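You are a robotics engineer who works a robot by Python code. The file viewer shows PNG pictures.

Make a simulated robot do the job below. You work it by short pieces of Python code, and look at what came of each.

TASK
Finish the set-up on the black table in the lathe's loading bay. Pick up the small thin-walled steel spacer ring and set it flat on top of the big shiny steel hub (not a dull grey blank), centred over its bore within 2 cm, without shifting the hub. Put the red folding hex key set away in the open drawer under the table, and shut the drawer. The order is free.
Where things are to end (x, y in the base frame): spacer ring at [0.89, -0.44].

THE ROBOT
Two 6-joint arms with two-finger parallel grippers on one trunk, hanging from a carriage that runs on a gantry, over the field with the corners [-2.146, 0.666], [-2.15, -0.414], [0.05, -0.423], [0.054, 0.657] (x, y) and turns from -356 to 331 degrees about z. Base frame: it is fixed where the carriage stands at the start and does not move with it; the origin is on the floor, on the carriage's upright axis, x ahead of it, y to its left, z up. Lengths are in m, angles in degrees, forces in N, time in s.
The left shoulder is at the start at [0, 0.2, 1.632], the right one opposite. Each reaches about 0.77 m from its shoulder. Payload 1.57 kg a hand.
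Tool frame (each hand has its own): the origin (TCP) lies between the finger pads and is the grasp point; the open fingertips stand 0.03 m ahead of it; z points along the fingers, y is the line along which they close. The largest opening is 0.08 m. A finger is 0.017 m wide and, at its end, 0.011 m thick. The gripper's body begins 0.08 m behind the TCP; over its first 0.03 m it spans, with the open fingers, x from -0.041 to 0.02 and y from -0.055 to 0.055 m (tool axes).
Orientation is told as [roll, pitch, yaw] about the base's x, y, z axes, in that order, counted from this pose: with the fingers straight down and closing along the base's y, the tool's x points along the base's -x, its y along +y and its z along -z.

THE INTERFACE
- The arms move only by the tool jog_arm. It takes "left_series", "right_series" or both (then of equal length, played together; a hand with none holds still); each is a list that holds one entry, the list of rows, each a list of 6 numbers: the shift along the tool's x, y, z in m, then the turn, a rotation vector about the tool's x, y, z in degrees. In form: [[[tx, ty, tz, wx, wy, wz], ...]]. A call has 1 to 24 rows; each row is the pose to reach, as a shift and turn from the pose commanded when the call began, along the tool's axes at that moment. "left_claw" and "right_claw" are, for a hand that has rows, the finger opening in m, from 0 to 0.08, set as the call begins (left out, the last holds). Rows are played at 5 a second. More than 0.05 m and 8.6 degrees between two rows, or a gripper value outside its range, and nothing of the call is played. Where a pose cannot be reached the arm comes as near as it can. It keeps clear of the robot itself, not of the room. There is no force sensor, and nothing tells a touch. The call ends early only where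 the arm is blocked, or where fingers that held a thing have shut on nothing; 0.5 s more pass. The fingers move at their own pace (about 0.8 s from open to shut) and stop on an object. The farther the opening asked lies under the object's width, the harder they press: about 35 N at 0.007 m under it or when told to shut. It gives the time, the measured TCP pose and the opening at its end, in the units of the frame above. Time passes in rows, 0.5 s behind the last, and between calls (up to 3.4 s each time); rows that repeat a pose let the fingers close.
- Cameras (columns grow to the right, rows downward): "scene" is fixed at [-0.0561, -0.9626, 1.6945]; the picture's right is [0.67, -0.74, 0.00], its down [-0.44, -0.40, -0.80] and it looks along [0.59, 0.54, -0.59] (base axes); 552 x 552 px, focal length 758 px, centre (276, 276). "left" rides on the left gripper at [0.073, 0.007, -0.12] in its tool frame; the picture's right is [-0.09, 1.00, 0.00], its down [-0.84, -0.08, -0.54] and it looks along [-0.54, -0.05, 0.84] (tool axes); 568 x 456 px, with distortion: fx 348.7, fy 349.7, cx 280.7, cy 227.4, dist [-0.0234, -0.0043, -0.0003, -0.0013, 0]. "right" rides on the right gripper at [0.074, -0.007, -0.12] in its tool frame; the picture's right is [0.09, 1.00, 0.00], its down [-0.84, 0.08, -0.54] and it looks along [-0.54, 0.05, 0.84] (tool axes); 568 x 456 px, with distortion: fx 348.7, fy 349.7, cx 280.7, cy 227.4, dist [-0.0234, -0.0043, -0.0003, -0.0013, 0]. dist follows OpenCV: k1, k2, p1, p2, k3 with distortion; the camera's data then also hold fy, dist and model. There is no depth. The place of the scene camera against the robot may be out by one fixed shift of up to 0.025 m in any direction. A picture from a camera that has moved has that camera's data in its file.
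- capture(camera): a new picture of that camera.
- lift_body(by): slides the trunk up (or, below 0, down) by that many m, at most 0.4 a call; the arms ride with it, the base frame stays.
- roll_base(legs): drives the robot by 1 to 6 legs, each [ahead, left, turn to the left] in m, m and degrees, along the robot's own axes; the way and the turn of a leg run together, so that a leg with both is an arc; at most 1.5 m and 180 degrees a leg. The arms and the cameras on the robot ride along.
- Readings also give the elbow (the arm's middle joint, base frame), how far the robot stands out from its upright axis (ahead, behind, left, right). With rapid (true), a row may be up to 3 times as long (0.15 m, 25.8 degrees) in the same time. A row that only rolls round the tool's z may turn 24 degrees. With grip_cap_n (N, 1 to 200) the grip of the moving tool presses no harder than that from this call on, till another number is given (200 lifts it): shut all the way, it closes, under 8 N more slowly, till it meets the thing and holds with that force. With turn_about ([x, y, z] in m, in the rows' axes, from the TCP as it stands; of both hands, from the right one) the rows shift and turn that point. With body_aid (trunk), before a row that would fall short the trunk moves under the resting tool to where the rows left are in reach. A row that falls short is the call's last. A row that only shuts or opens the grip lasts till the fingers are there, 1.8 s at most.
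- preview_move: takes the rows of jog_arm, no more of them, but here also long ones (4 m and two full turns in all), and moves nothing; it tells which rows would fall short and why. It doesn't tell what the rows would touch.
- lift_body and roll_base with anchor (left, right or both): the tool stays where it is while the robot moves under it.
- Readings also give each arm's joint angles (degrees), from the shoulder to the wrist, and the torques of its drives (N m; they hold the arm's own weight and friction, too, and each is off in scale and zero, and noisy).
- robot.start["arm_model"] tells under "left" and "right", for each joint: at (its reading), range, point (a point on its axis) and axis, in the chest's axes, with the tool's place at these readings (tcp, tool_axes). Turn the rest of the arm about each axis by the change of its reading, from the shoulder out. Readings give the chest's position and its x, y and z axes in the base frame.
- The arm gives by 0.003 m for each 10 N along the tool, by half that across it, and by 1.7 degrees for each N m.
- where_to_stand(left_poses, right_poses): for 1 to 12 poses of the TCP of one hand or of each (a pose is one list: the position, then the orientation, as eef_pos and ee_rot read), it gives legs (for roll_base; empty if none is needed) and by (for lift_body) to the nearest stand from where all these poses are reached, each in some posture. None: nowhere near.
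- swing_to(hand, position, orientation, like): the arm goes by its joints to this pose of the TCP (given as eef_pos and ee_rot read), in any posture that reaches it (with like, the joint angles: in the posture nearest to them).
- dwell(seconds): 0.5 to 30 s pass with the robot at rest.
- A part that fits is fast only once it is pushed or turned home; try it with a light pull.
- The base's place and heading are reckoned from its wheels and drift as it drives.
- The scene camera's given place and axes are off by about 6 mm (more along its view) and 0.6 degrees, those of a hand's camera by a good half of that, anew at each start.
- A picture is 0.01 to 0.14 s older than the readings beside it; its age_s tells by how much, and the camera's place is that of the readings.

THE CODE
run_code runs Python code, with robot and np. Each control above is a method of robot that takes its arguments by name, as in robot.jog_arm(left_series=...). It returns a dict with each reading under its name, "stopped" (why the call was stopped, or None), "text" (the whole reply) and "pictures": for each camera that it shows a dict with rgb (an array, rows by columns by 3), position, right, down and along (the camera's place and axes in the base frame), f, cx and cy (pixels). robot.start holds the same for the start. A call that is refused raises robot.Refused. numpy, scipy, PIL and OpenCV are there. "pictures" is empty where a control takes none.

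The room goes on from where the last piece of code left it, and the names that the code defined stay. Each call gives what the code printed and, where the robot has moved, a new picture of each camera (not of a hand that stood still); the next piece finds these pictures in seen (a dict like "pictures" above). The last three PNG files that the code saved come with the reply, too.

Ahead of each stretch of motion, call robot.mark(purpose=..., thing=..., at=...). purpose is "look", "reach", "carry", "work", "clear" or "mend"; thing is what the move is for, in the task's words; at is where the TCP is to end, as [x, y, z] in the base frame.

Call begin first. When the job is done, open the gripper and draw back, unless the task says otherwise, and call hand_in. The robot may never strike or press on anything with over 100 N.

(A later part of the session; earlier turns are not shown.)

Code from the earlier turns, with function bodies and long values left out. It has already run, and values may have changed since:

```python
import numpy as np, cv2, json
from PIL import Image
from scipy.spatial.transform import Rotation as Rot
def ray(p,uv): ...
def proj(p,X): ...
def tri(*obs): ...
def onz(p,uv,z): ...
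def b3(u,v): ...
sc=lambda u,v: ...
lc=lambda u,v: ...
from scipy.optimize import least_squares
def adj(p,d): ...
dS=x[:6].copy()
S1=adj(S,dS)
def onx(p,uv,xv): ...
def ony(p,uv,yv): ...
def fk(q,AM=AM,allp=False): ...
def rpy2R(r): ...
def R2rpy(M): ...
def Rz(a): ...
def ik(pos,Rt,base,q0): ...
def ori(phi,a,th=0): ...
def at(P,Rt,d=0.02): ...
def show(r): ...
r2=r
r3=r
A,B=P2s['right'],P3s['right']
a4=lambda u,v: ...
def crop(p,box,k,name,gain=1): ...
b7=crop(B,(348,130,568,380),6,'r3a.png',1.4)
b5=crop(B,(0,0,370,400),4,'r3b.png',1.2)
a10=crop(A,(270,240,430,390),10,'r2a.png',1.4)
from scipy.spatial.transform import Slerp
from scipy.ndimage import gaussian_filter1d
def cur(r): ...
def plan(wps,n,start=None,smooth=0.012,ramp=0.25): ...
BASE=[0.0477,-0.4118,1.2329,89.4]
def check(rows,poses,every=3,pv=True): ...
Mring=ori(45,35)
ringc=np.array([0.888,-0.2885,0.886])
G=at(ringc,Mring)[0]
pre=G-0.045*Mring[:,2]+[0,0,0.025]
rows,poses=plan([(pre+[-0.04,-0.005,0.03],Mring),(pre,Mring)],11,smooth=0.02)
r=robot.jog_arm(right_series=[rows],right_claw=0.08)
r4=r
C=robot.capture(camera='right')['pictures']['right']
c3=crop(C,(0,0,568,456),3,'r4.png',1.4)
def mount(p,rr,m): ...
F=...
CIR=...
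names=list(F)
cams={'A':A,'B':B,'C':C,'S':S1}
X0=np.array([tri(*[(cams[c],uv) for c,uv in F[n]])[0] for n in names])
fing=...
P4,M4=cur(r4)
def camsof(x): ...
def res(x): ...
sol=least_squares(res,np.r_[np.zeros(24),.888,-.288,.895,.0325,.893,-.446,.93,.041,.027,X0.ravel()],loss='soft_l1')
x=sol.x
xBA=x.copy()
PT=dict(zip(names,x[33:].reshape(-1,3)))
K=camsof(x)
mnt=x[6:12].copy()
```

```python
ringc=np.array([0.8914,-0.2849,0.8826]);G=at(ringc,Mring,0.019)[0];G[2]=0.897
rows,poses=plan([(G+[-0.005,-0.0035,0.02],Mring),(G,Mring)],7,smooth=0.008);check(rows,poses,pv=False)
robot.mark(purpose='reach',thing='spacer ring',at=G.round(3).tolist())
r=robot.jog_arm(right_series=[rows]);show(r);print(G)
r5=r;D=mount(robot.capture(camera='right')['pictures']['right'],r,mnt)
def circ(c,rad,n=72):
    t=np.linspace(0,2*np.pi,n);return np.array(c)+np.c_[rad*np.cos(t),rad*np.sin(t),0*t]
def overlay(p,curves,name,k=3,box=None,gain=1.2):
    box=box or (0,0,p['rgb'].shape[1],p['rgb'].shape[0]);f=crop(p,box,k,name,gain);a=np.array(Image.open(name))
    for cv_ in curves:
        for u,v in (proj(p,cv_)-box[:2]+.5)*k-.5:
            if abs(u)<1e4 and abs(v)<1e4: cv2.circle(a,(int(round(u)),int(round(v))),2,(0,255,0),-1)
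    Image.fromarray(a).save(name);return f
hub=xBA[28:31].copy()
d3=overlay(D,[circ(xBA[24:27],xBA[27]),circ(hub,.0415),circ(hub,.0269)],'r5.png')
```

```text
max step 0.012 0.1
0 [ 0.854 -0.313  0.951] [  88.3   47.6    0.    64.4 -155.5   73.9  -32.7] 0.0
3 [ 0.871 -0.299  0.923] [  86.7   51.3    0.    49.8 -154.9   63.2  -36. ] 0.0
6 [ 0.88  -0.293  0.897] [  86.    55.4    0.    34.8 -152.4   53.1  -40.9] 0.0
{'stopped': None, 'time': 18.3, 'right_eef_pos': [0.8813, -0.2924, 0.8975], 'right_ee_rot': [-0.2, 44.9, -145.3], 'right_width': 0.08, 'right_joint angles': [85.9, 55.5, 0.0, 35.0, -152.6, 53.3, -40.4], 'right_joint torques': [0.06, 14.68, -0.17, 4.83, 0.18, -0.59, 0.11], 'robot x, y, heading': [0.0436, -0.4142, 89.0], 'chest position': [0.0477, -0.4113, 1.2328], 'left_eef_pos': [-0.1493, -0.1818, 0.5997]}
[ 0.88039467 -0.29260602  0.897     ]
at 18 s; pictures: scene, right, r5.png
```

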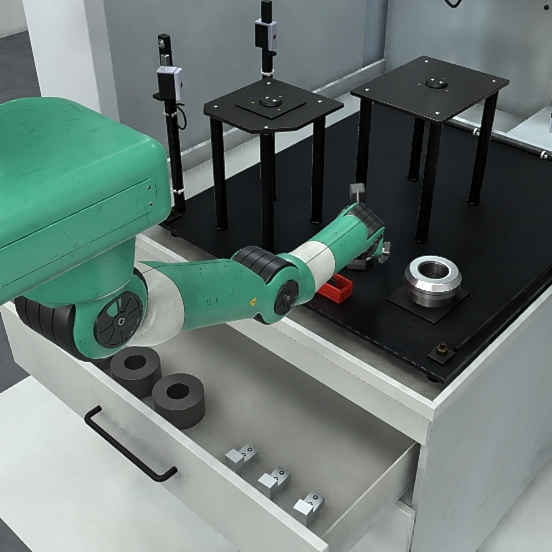

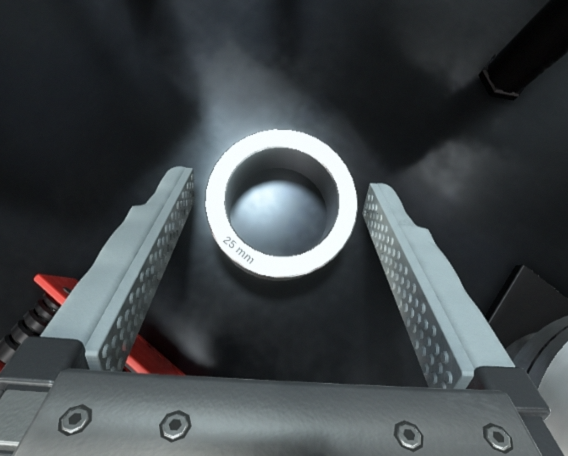

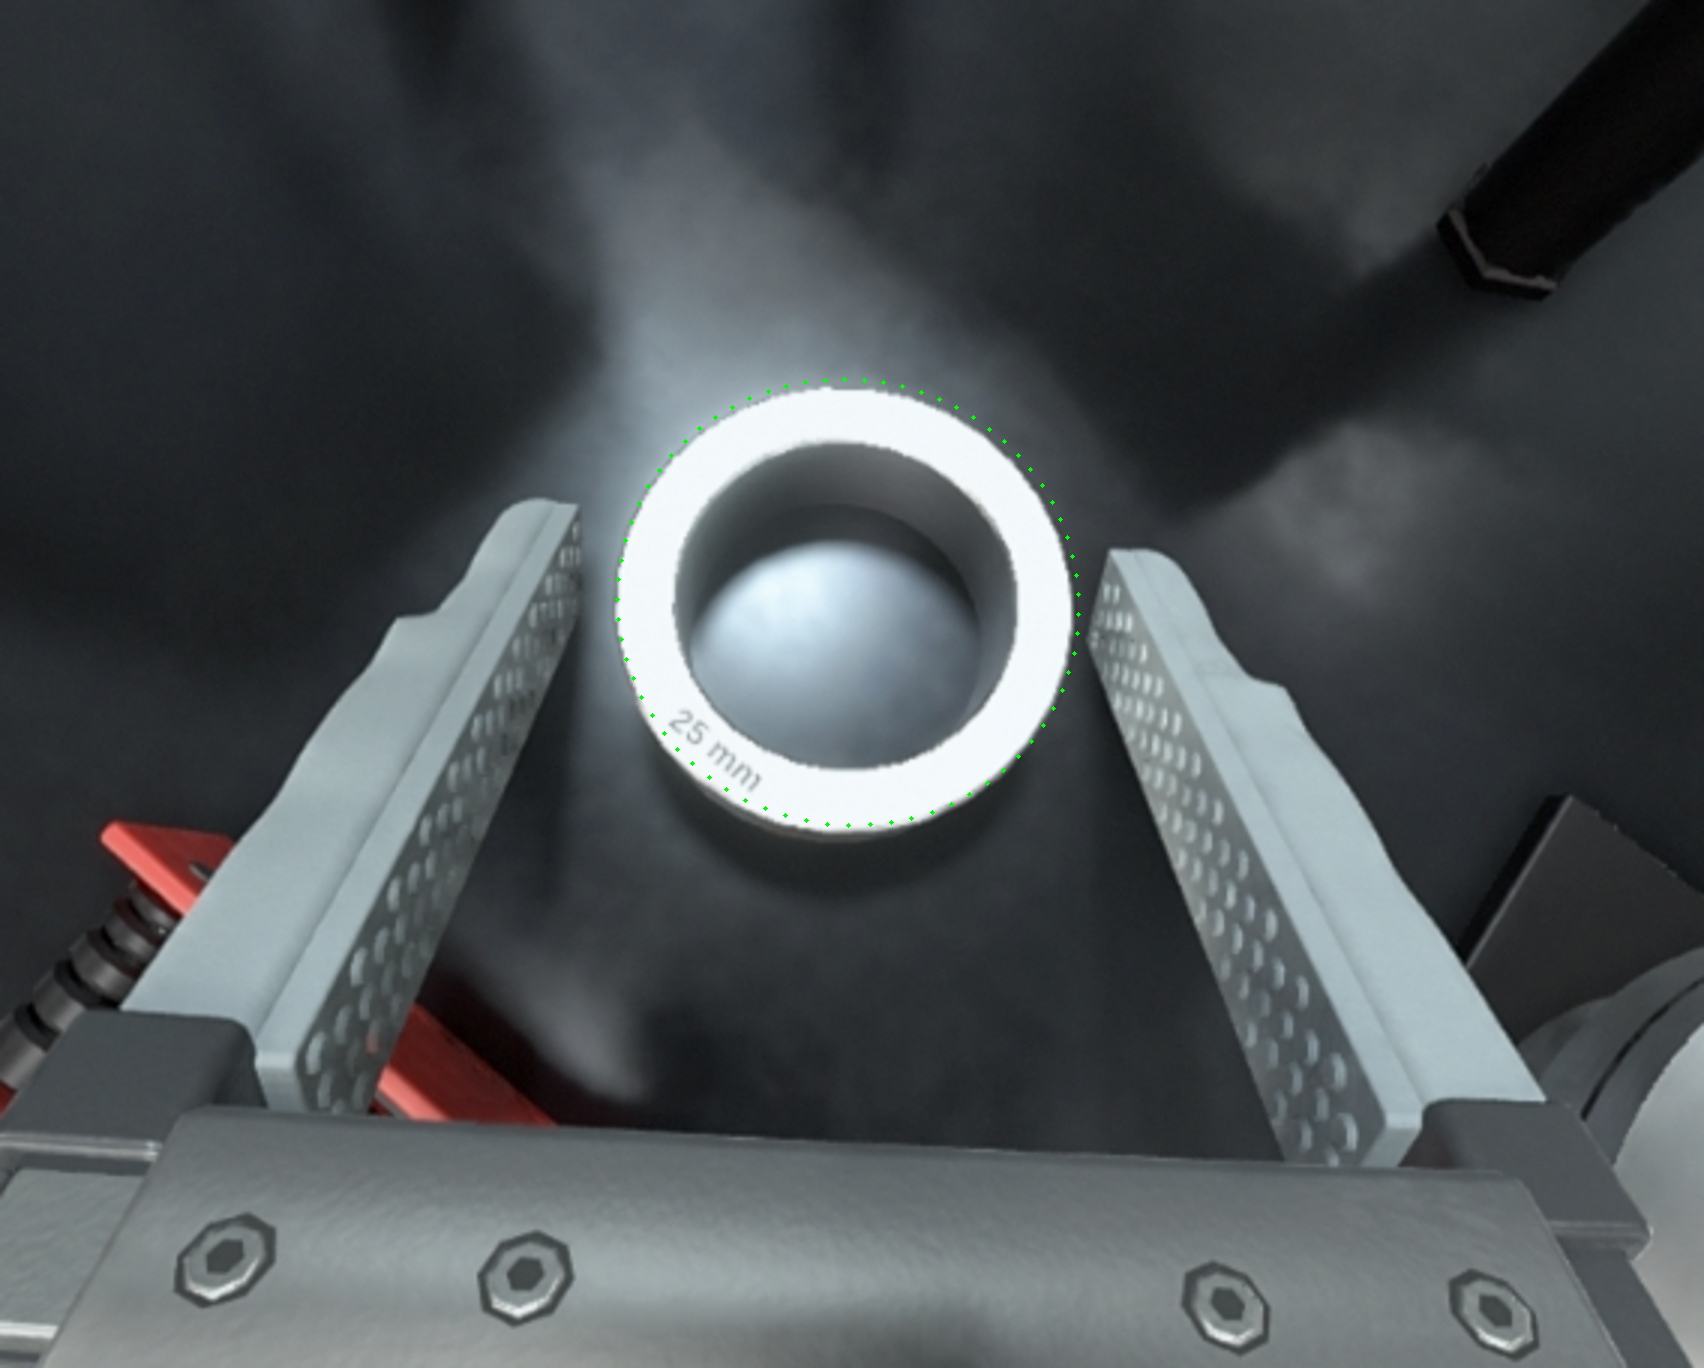

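```python
r=robot.jog_arm(right_series=[[[0]*6]],right_claw=0.0);show(r)
r6=r;E=mount(robot.capture(camera='right')['pictures']['right'],r,mnt)
def ringfit(p,cen,rad=0.0323,thr=225):
    g=cv2.cvtColor(p['rgb'],cv2.COLOR_RGB2GRAY).astype(np.float32)
    from scipy.ndimage import map_coordinates
    pts=[];c=proj(p,cen)[0]
    for q in proj(p,circ(cen,rad))[:-1]:
        d=(q-c)/np.linalg.norm(q-c);t=np.arange(-7,7,.25);pr=map_coordinates(g,[q[1]+t*d[1],q[0]+t*d[0]],order=1)
        gr=gaussian_filter1d(pr,3,order=1);i=gr.argmin()
        if gr[i]<-2: pts.append(q+t[i]*d)
    rs=[ray(p,q) for q in pts]
    f=lambda c:[np.linalg.norm(o+d*(c[2]-o[2])/d[2]-c)-rad for o,d in rs]
    so=least_squares(f,cen,loss='soft_l1',f_scale=.0002);return so.x.round(4),len(pts),np.median(np.abs(so.fun)).round(5)
print(ringfit(K['C'],xBA[24:27]),ringfit(D,xBA[24:27]),ringfit(E,xBA[24:27]))
```

```text
{'stopped': None, 'time': 19.4, 'right_eef_pos': [0.8814, -0.2926, 0.8975], 'right_ee_rot': [-0.1, 44.9, -145.3], 'right_width': 0.0633, 'right_joint angles': [85.9, 55.5, 0.0, 34.9, -152.6, 53.3, -40.4], 'right_joint torques': [0.03, 14.35, 0.13, 5.5, 0.24, -0.46, 0.08], 'robot x, y, heading': [0.0436, -0.4142, 89.0], 'chest position': [0.0477, -0.4113, 1.2328], 'left_eef_pos': [-0.1494, -0.1818, 0.5997]}
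(array([ 0.8917, -0.2844,  0.8879]), 71, np.float64(0.00021)) (array([ 0.8905, -0.285 ,  0.8877]), 71, np.float64(0.00015)) (array([ 0.8906, -0.2852,  0.8878]), 71, np.float64(0.00015))
at 19 s; pictures: scene, right
```

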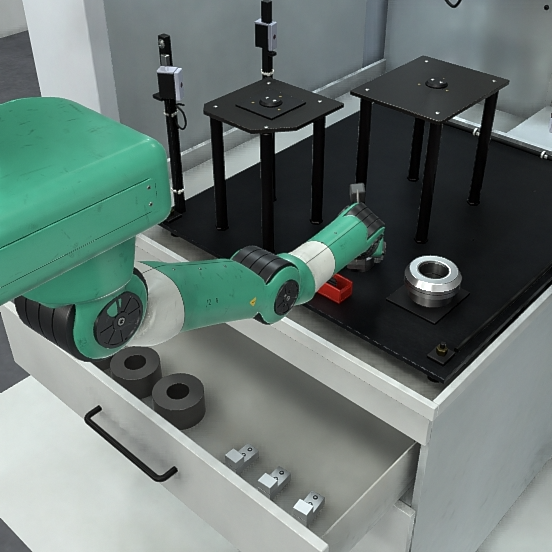

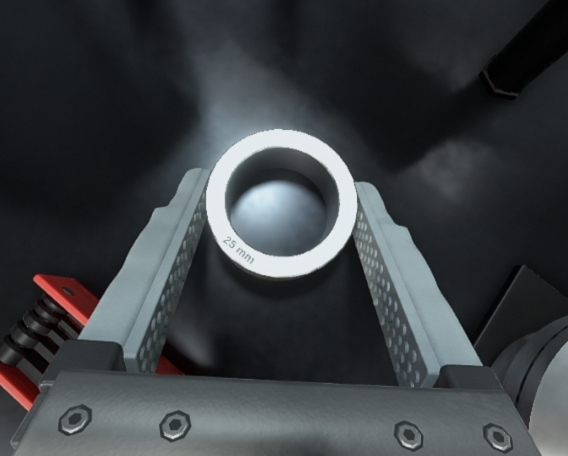

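```python
P6,M6=cur(r6);ringT=M6.T@(np.array([0.8906,-0.2852,0.8885])-P6)   # ring top centre in tool axes
Mhub=Rz(-11)@M6
Hs=hub+[-0.0005,-0.0003,0.025]-Mhub@ringT;print('set-down TCP',Hs)
rows,poses=plan([(P6+[0,0,0.085],M6),(Hs+[0,0.02,0.032],Mhub),(Hs+[0,0,0.018],Mhub)],13,smooth=0.016);check(rows,poses,every=2)
robot.mark(purpose='carry',thing='spacer ring',at=Hs.round(3).tolist())
r=robot.jog_arm(right_series=[rows]);show(r)
r7=r;Fh=mount(robot.capture(camera='right')['pictures']['right'],r,mnt)
P7,M7=cur(r);rt=P7+M7@ringT;print(rt,ringfit(Fh,rt))
f6=overlay(Fh,[circ(rt,.0323),circ(hub,.0415),circ(hub,.0269)],'r7.png',k=6,box=(160,90,400,330),gain=1)
Sx=adj(adj(robot.capture(camera='scene')['pictures']['scene'],dS),xBA[:6])
overlay(Sx,[circ(rt,.0323),circ(hub,.0415)],'s7.png',k=9,box=(360,190,500,330),gain=1)
```

```text
set-down TCP [ 0.88441047 -0.44855865  0.95707807]
max step 0.024 1.9
0 [ 0.881 -0.293  0.904] [  85.9   55.5    0.    36.2 -153.2   54.5  -39.6] 0.0
2 [ 0.881 -0.293  0.938] [  85.9   55.     0.    45.5 -155.5   62.4  -35.2] 0.0
4 [ 0.882 -0.3    0.978] [  86.6   56.2    0.    52.7 -156.9   70.2  -31.6] 0.0
6 [ 0.883 -0.342  0.985] [  90.5   55.3    0.    56.4 -157.    72.9  -30.8] 0.0
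8 [ 0.884 -0.39   0.987] [  94.9   55.     0.    57.7 -156.8   74.   -31. ] 0.0
10 [ 0.884 -0.432  0.984] [  99.    55.3    0.    56.2 -155.8   73.3  -32.6] 0.0
12 [ 0.884 -0.449  0.975] [ 100.8   55.5    0.    53.6 -154.6   71.8  -34.9] 0.0
every row is in reach
{'stopped': None, 'time': 22.5, 'right_eef_pos': [0.8841, -0.4488, 0.9762], 'right_ee_rot': [0.2, 44.9, -156.0], 'right_width': 0.0633, 'right_joint angles': [100.7, 55.4, 0.0, 54.4, -154.8, 72.3, -34.8], 'right_joint torques': [0.39, 16.69, -0.32, 5.76, 0.6, -1.0, 0.08], 'robot x, y, heading': [0.0436, -0.4142, 89.0], 'chest position': [0.0474, -0.4114, 1.2328], 'left_eef_pos': [-0.1499, -0.1818, 0.5998]}
[ 0.89454798 -0.44330585  0.967197  ] (array([ 0.8947, -0.4427,  0.9654]), 71, np.float64(0.00012))
at 23 s; pictures: scene, right, r7.png, s7.png
```

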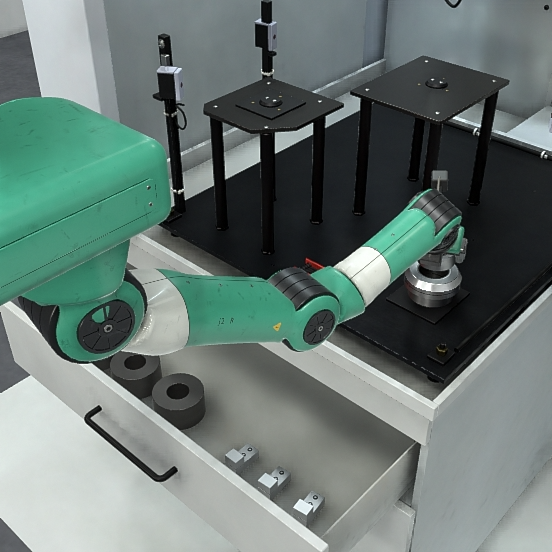

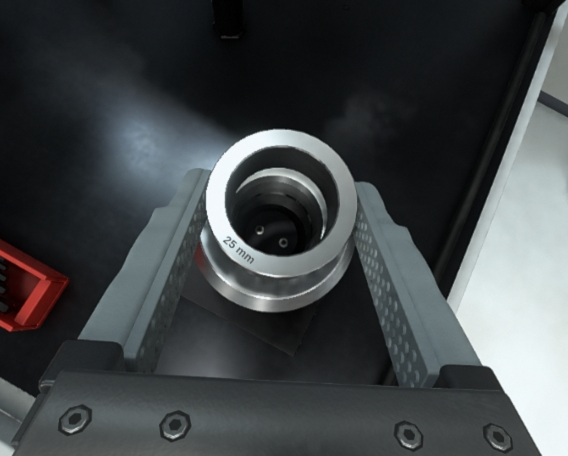

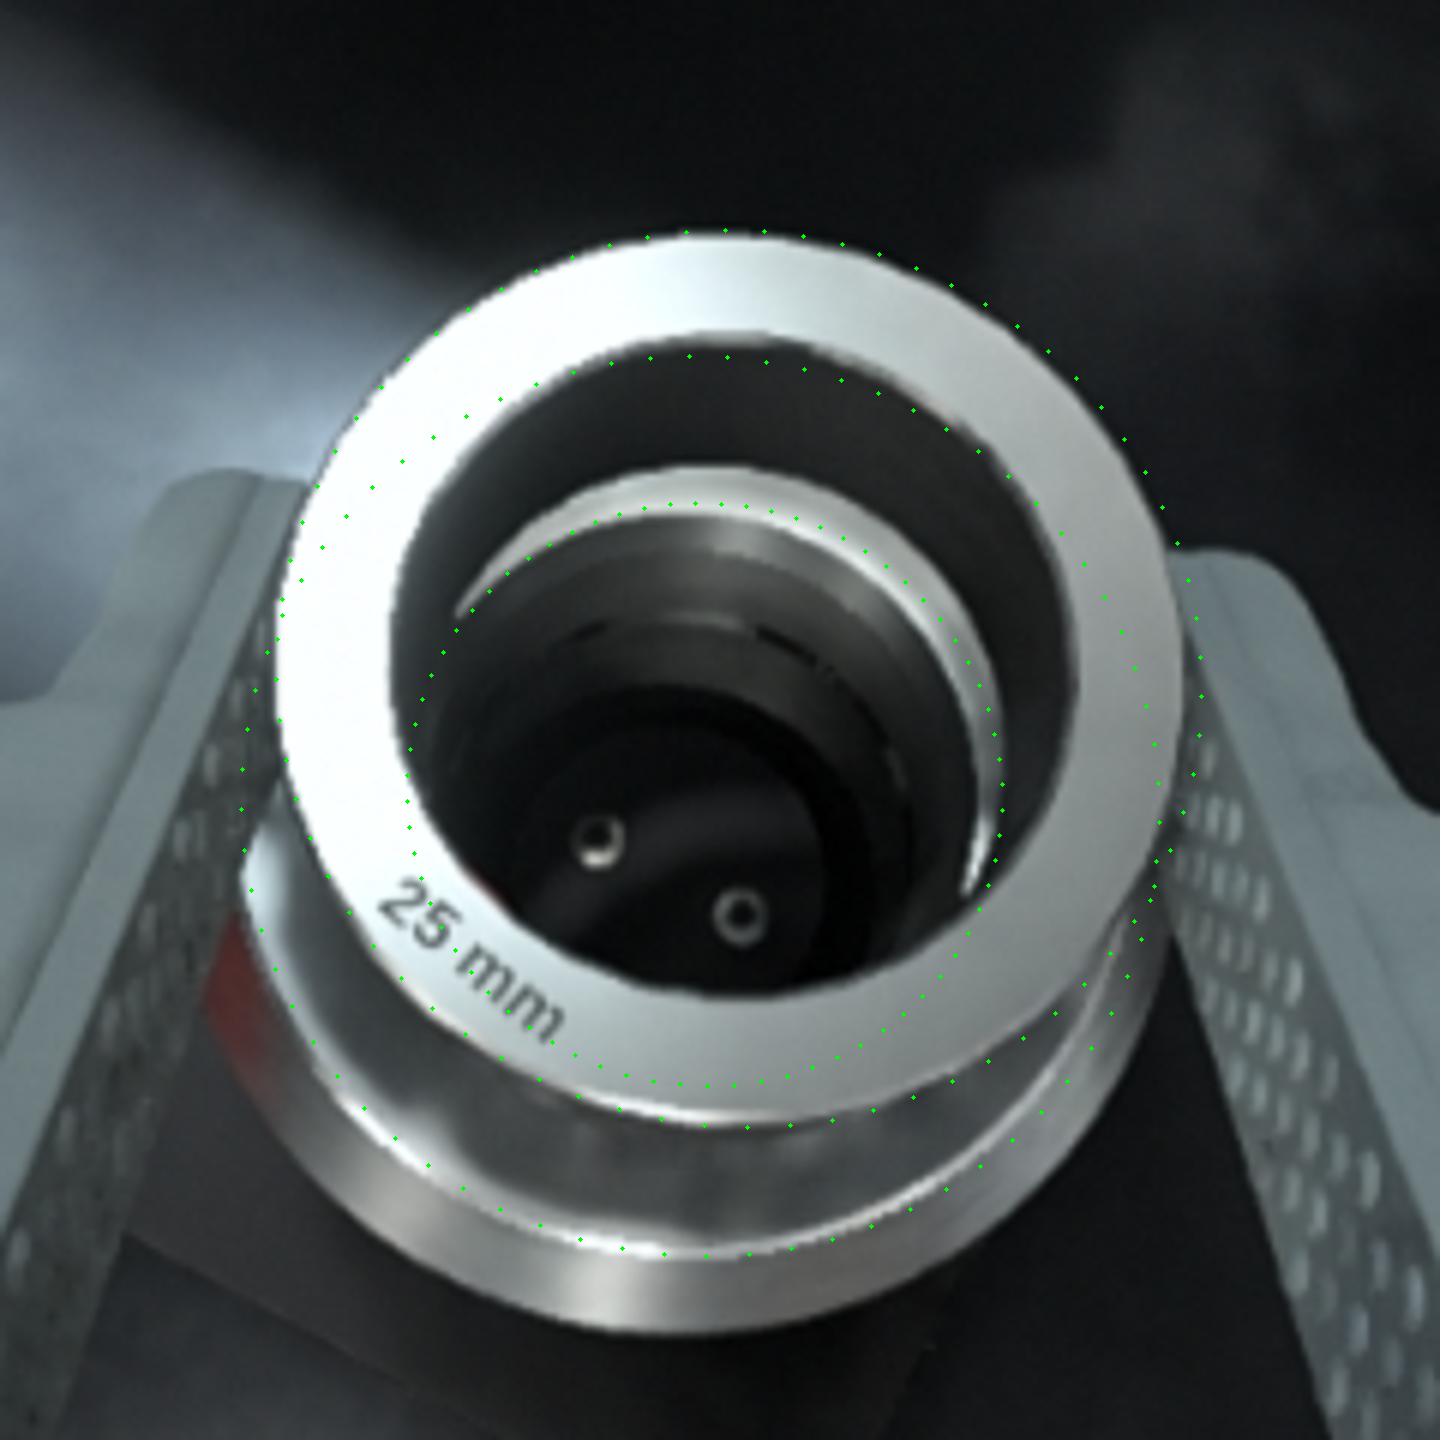

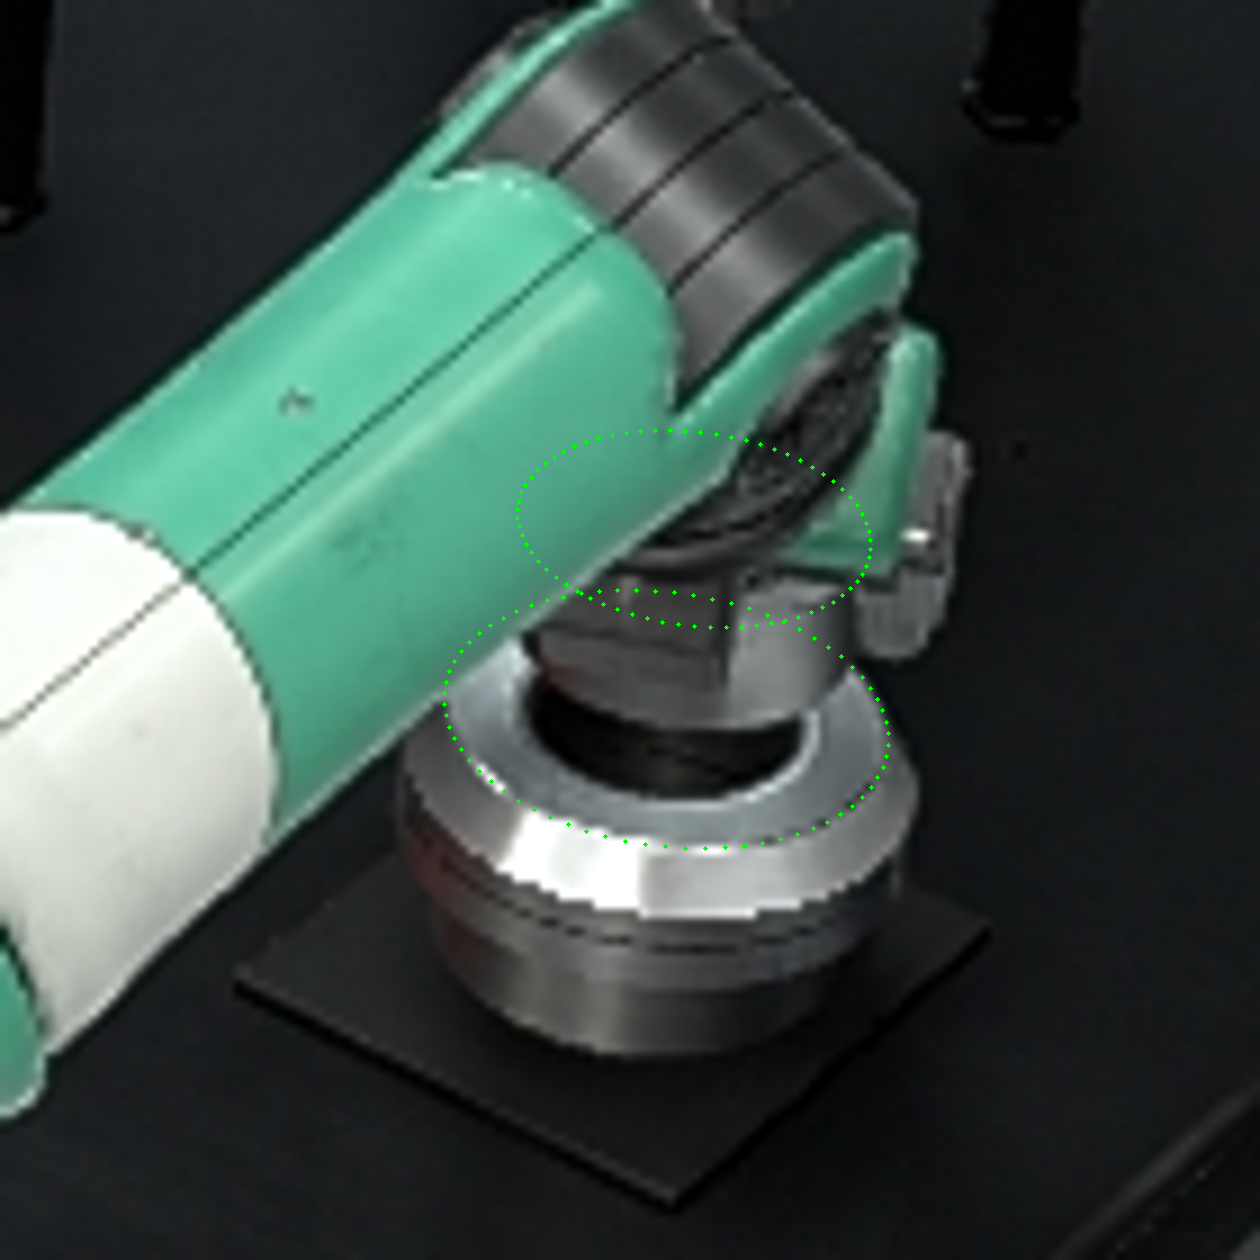

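```python
for zb in(.939,.941,.943):
    q=(proj(Sx,circ([.8946,-.443,zb],.0323))-[360,190]+.5)*9-.5;print(zb,q[q[:,1].argmax()])
T=P7+[0.0003,0.0006,-0.0195]
rows,poses=plan([(T,M7)],5,ramp=.4)
r=robot.jog_arm(right_series=[rows]);show(r);print(T)
r8=r;Gh=mount(robot.capture(camera='right')['pictures']['right'],r,mnt)
P8,M8=cur(r);rt=P8+M8@ringT;print(rt,ringfit(Gh,rt))
def scene(): return adj(adj(robot.capture(camera='scene')['pictures']['scene'],dS),xBA[:6])
Sx=scene();overlay(Sx,[circ(hub,.0323),circ(hub,.0415)],'s8.png',k=9,box=(360,190,500,330),gain=1)
```

```text
0.939 [705.37883032 751.47057237]
0.941 [706.71130622 742.72581503]
0.943 [708.04631544 733.96443209]
{'stopped': None, 'time': 23.9, 'right_eef_pos': [0.8838, -0.4473, 0.9573], 'right_ee_rot': [0.2, 44.9, -156.0], 'right_width': 0.0633, 'right_joint angles': [100.6, 54.4, 0.0, 51.6, -154.4, 68.9, -36.3], 'right_joint torques': [0.14, 15.76, 0.1, 6.15, 0.52, -0.87, 0.1], 'robot x, y, heading': [0.0436, -0.4142, 89.0], 'chest position': [0.0474, -0.4113, 1.2328], 'left_eef_pos': [-0.1498, -0.1817, 0.5998]}
[ 0.8844 -0.4482  0.9567]
[ 0.89424798 -0.44180585  0.948297  ] (array([ 0.8939, -0.4421,  0.9471]), 71, np.float64(0.00013))
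at 24 s; pictures: scene, right, s8.png
```

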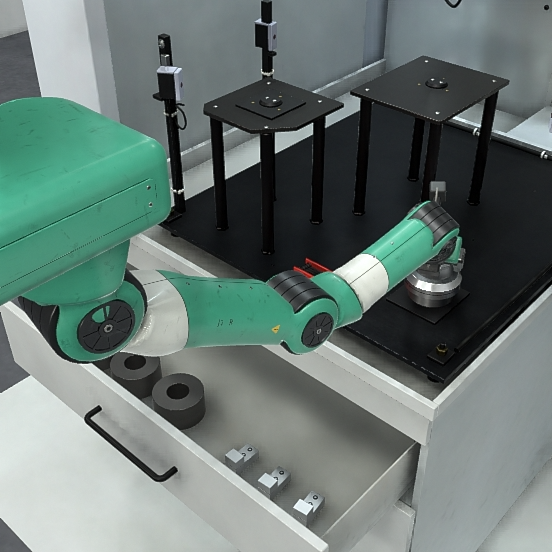

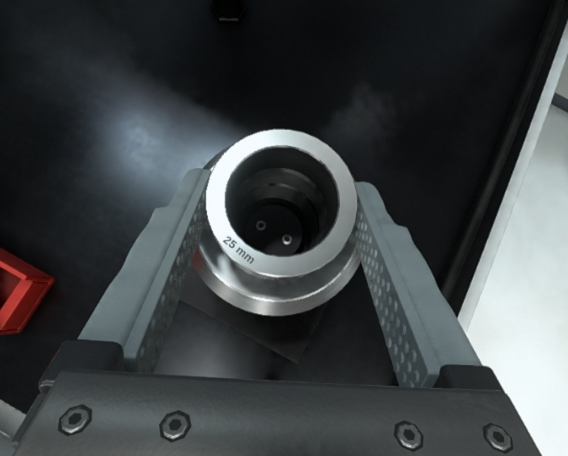

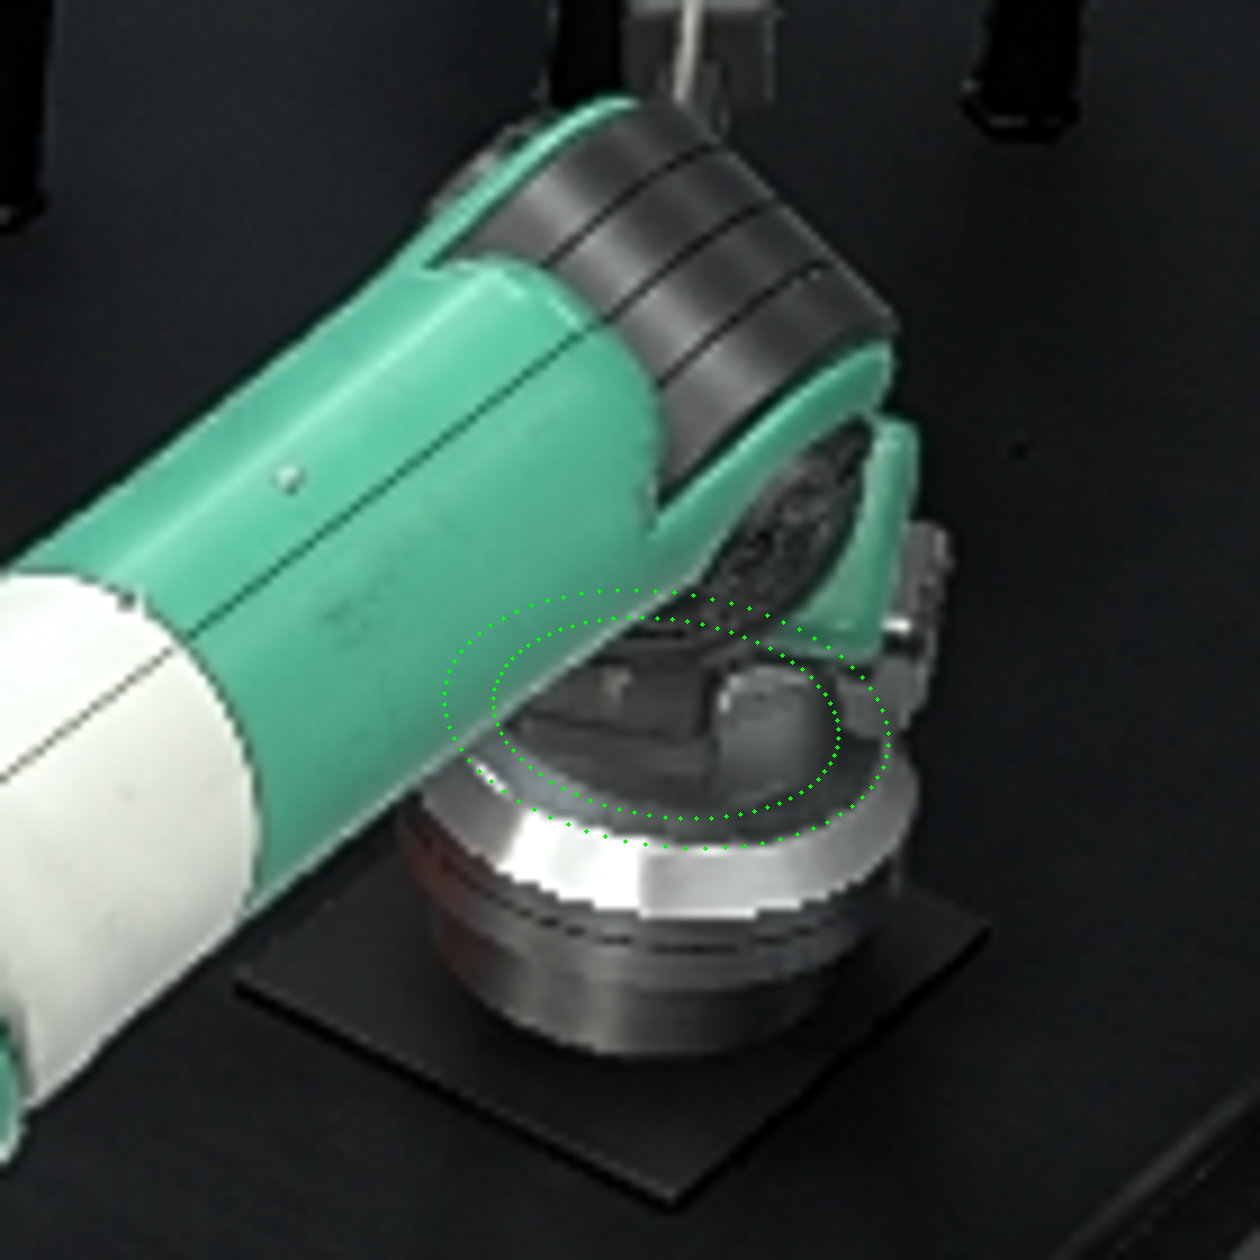

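```python
dn=np.array([0,0,-0.0015]);up=P8+[-0.014,0.0,0.04]+0.0*M8[:,2];up[:2]=P8[:2]-0.02*M8[:2,2]
row0=np.r_[dn@M8,0,0,0].round(5).tolist()
rows,poses=plan([(up,M8)],4,ramp=.3)
robot.mark(purpose='clear',thing='spacer ring',at=up.round(3).tolist())
r=robot.jog_arm(right_series=[[row0]*4+rows],right_claw=0.08);show(r)
def hand(): return mount(robot.capture(camera='right')['pictures']['right'],r,mnt)
r9=r;H=hand();rf=ringfit(H,hub+[0,0,.025]);print(rf)
overlay(H,[circ(hub+[0,0,.025],.0323),circ(hub,.0415)],'r9.png',k=6,box=(160,90,400,330),gain=1)
kc=np.mean([PT[k] for k in('kFL','kFR','kNL','kNR')],0);kd=PT['kFL']+PT['kNL']-PT['kFR']-PT['kNR'];print(kc,np.degrees(np.arctan2(kd[1],kd[0])))
for phi,a,th in[(35,84,3),(35,82,4),(30,82,4),(35,80,4),(30,84,5),(35,83,5)]:
    Mk=ori(phi,a,th);Pk=at([kc[0],kc[1]+.005,0.881],Mk,.02)[0];print(phi,a,th,Pk.round(3),ik(Pk,Mk,BASE,[91,60,0,35,-145,85,-85]),ik(Pk+[0,0,.07],Mk,BASE,[91,60,0,35,-145,85,-85]))
```

```text
{'stopped': None, 'time': 26.0, 'right_eef_pos': [0.8703, -0.4545, 0.9953], 'right_ee_rot': [0.3, 44.9, -156.0], 'right_width': 0.0793, 'right_joint angles': [101.6, 53.8, 0.0, 62.6, -155.1, 78.6, -32.6], 'right_joint torques': [0.09, 14.7, -0.29, 5.37, 0.34, -0.48, 0.17], 'robot x, y, heading': [0.0436, -0.4142, 89.0], 'chest position': [0.0477, -0.4113, 1.2328], 'left_eef_pos': [-0.1494, -0.1818, 0.5997]}
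(array([ 0.8948, -0.4422,  0.9463]), 68, np.float64(0.00015))
[ 0.79009078 -0.28514447  0.89366577] 89.38169646343891
35 84 3 [ 0.788 -0.292  0.897] (array([  90.1,   62.3,    0. ,   25.8, -144.8,   82.9,  -88.5]), 0.0) (array([  90.1,   61.6,    0. ,   44.3, -144.8,   97.5,  -78.2]), 0.0)
35 82 4 [ 0.787 -0.292  0.897] (array([  90. ,   57.1,    0. ,   37. , -145.2,   85.9,  -83.9]), 0.0) (array([  90. ,   58.7,    0. ,   50.4, -144.9,   98.2,  -75.3]), 0.0)
30 82 4 [ 0.787 -0.29   0.898] (array([  88. ,   57.6,    0. ,   38.6, -150.5,   87.3,  -80.7]), 0.0) (array([  88. ,   60.1,    0. ,   50.4, -150.1,   99.6,  -73.7]), 0.0)
35 80 4 [ 0.787 -0.291  0.897] (array([  89.9,   54.9,    0. ,   41.6, -145.4,   86.6,  -80.8]), 0.0) (array([  89.9,   57.2,    0. ,   53.6, -145.1,   98.4,  -72.7]), 0.0)
30 84 5 [ 0.788 -0.29   0.898] (array([  88.1,   57.9,    0. ,   38. , -150.3,   87.1,  -83.2]), 0.0) (array([  88.1,   60.2,    0. ,   50. , -149.9,   99.5,  -76.1]), 0.0)
35 83 5 [ 0.787 -0.292  0.897] (array([  90.1,   56.6,    0. ,   38. , -145.1,   86. ,  -85. ]), 0.0) (array([  90.1,   58.4,    0. ,   51.1, -144.8,   98.2,  -76.5]), 0.0)
at 26 s; pictures: scene, right, r9.png
```

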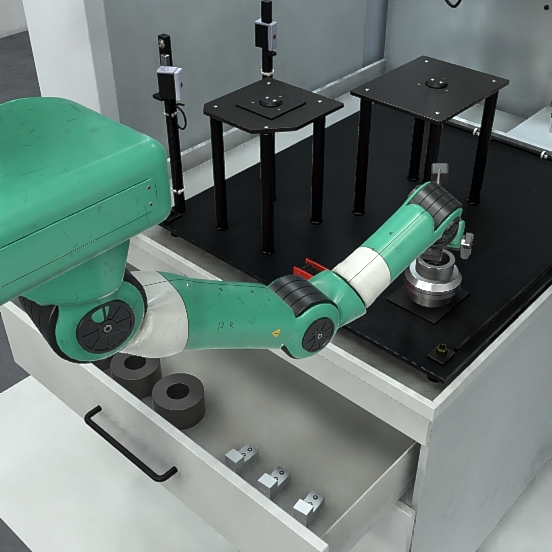

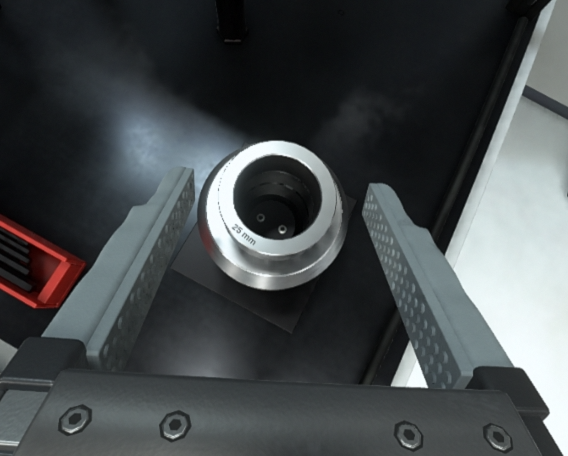

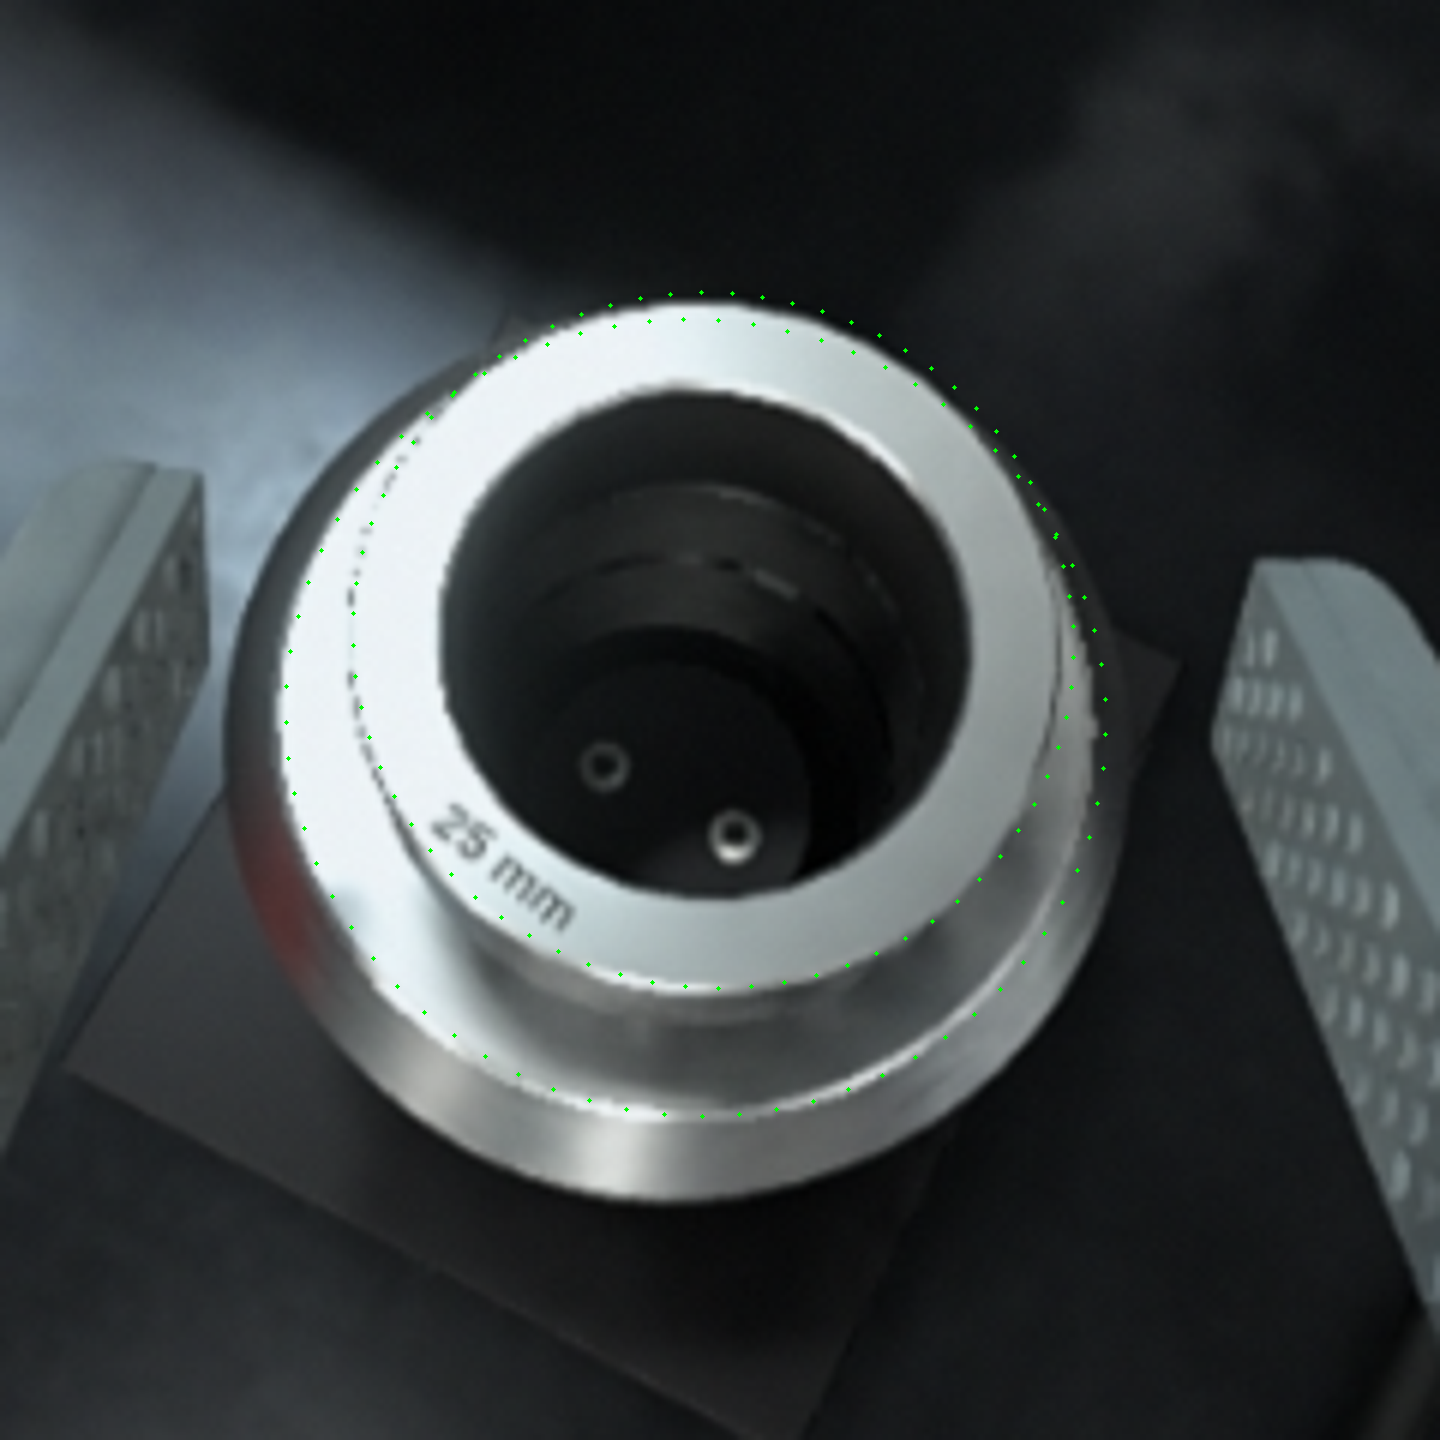

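```python
Mk=ori(33,83,3.5);Pk=at([kc[0],kc[1]+.005,0.884],Mk,.02)[0]
P9,M9=cur(r)
Mmid=Slerp([0,1],Rot.from_matrix([M9,Mk]))(0.9).as_matrix()
rows,poses=plan([(np.array([0.793,-0.325,0.985]),Mmid),(Pk+[-0.002,-0.006,0.045],Mk),(Pk,Mk)],17,smooth=0.014,ramp=.25);check(rows,poses,every=2,pv=False)
pv=robot.preview_move(right_series=[rows])['text'];print(pv)
if 'every row is in reach' in pv:
    robot.mark(purpose='reach',thing='red folding hex key set',at=Pk.round(3).tolist())
    r=robot.jog_arm(right_series=[rows],right_claw=0.066);show(r);print(Pk)
    r10=r;I=hand()
    overlay(I,[np.array([PT[k] for k in('kFL','kFR','kNL','kNR')])],'r10.png',k=3)
```

```text
max step 0.027 5.2
0 [ 0.869 -0.452  0.995] [ 101.7   53.5    0.    63.2 -154.6   79.3  -33.5] 0.0
2 [ 0.86  -0.438  0.994] [ 101.3   53.4    0.    63.7 -152.5   82.3  -38.2] 0.0
4 [ 0.846 -0.414  0.992] [ 100.3   53.8    0.    63.5 -149.6   87.   -45.6] 0.0
6 [ 0.831 -0.389  0.99 ] [  98.9   54.7    0.    62.2 -147.4   91.6  -53. ] 0.0
8 [ 0.816 -0.364  0.988] [  97.    56.1    0.    59.9 -146.1   95.8  -60.2] 0.0
10 [ 0.801 -0.339  0.986] [  94.7   58.     0.    56.5 -145.6   99.5  -67.4] 0.0
12 [ 0.789 -0.31   0.964] [  91.4   58.7    0.    50.4 -146.4   98.7  -75. ] 0.0
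14 [ 0.787 -0.294  0.92 ] [  89.6   58.5    0.    40.7 -147.2   91.1  -81.2] 0.0
16 [ 0.788 -0.291  0.901] [  89.3   59.2    0.    34.5 -147.2   86.3  -83.9] 0.0
every row is in reach
{'stopped': None, 'time': 30.1, 'right_eef_pos': [0.7881, -0.2911, 0.9022], 'right_ee_rot': [4.5, 33.5, -94.4], 'right_width': 0.0657, 'right_joint angles': [89.2, 59.0, 0.0, 35.3, -147.1, 86.5, -83.7], 'right_joint torques': [-0.11, 14.25, -0.31, 4.43, 0.36, -0.22, 0.05], 'robot x, y, heading': [0.0436, -0.4142, 89.0], 'chest position': [0.0477, -0.4113, 1.2328], 'left_eef_pos': [-0.1494, -0.1818, 0.5997]}
[ 0.78774177 -0.29095605  0.90066108]
at 30 s; pictures: scene, right, r10.png
```

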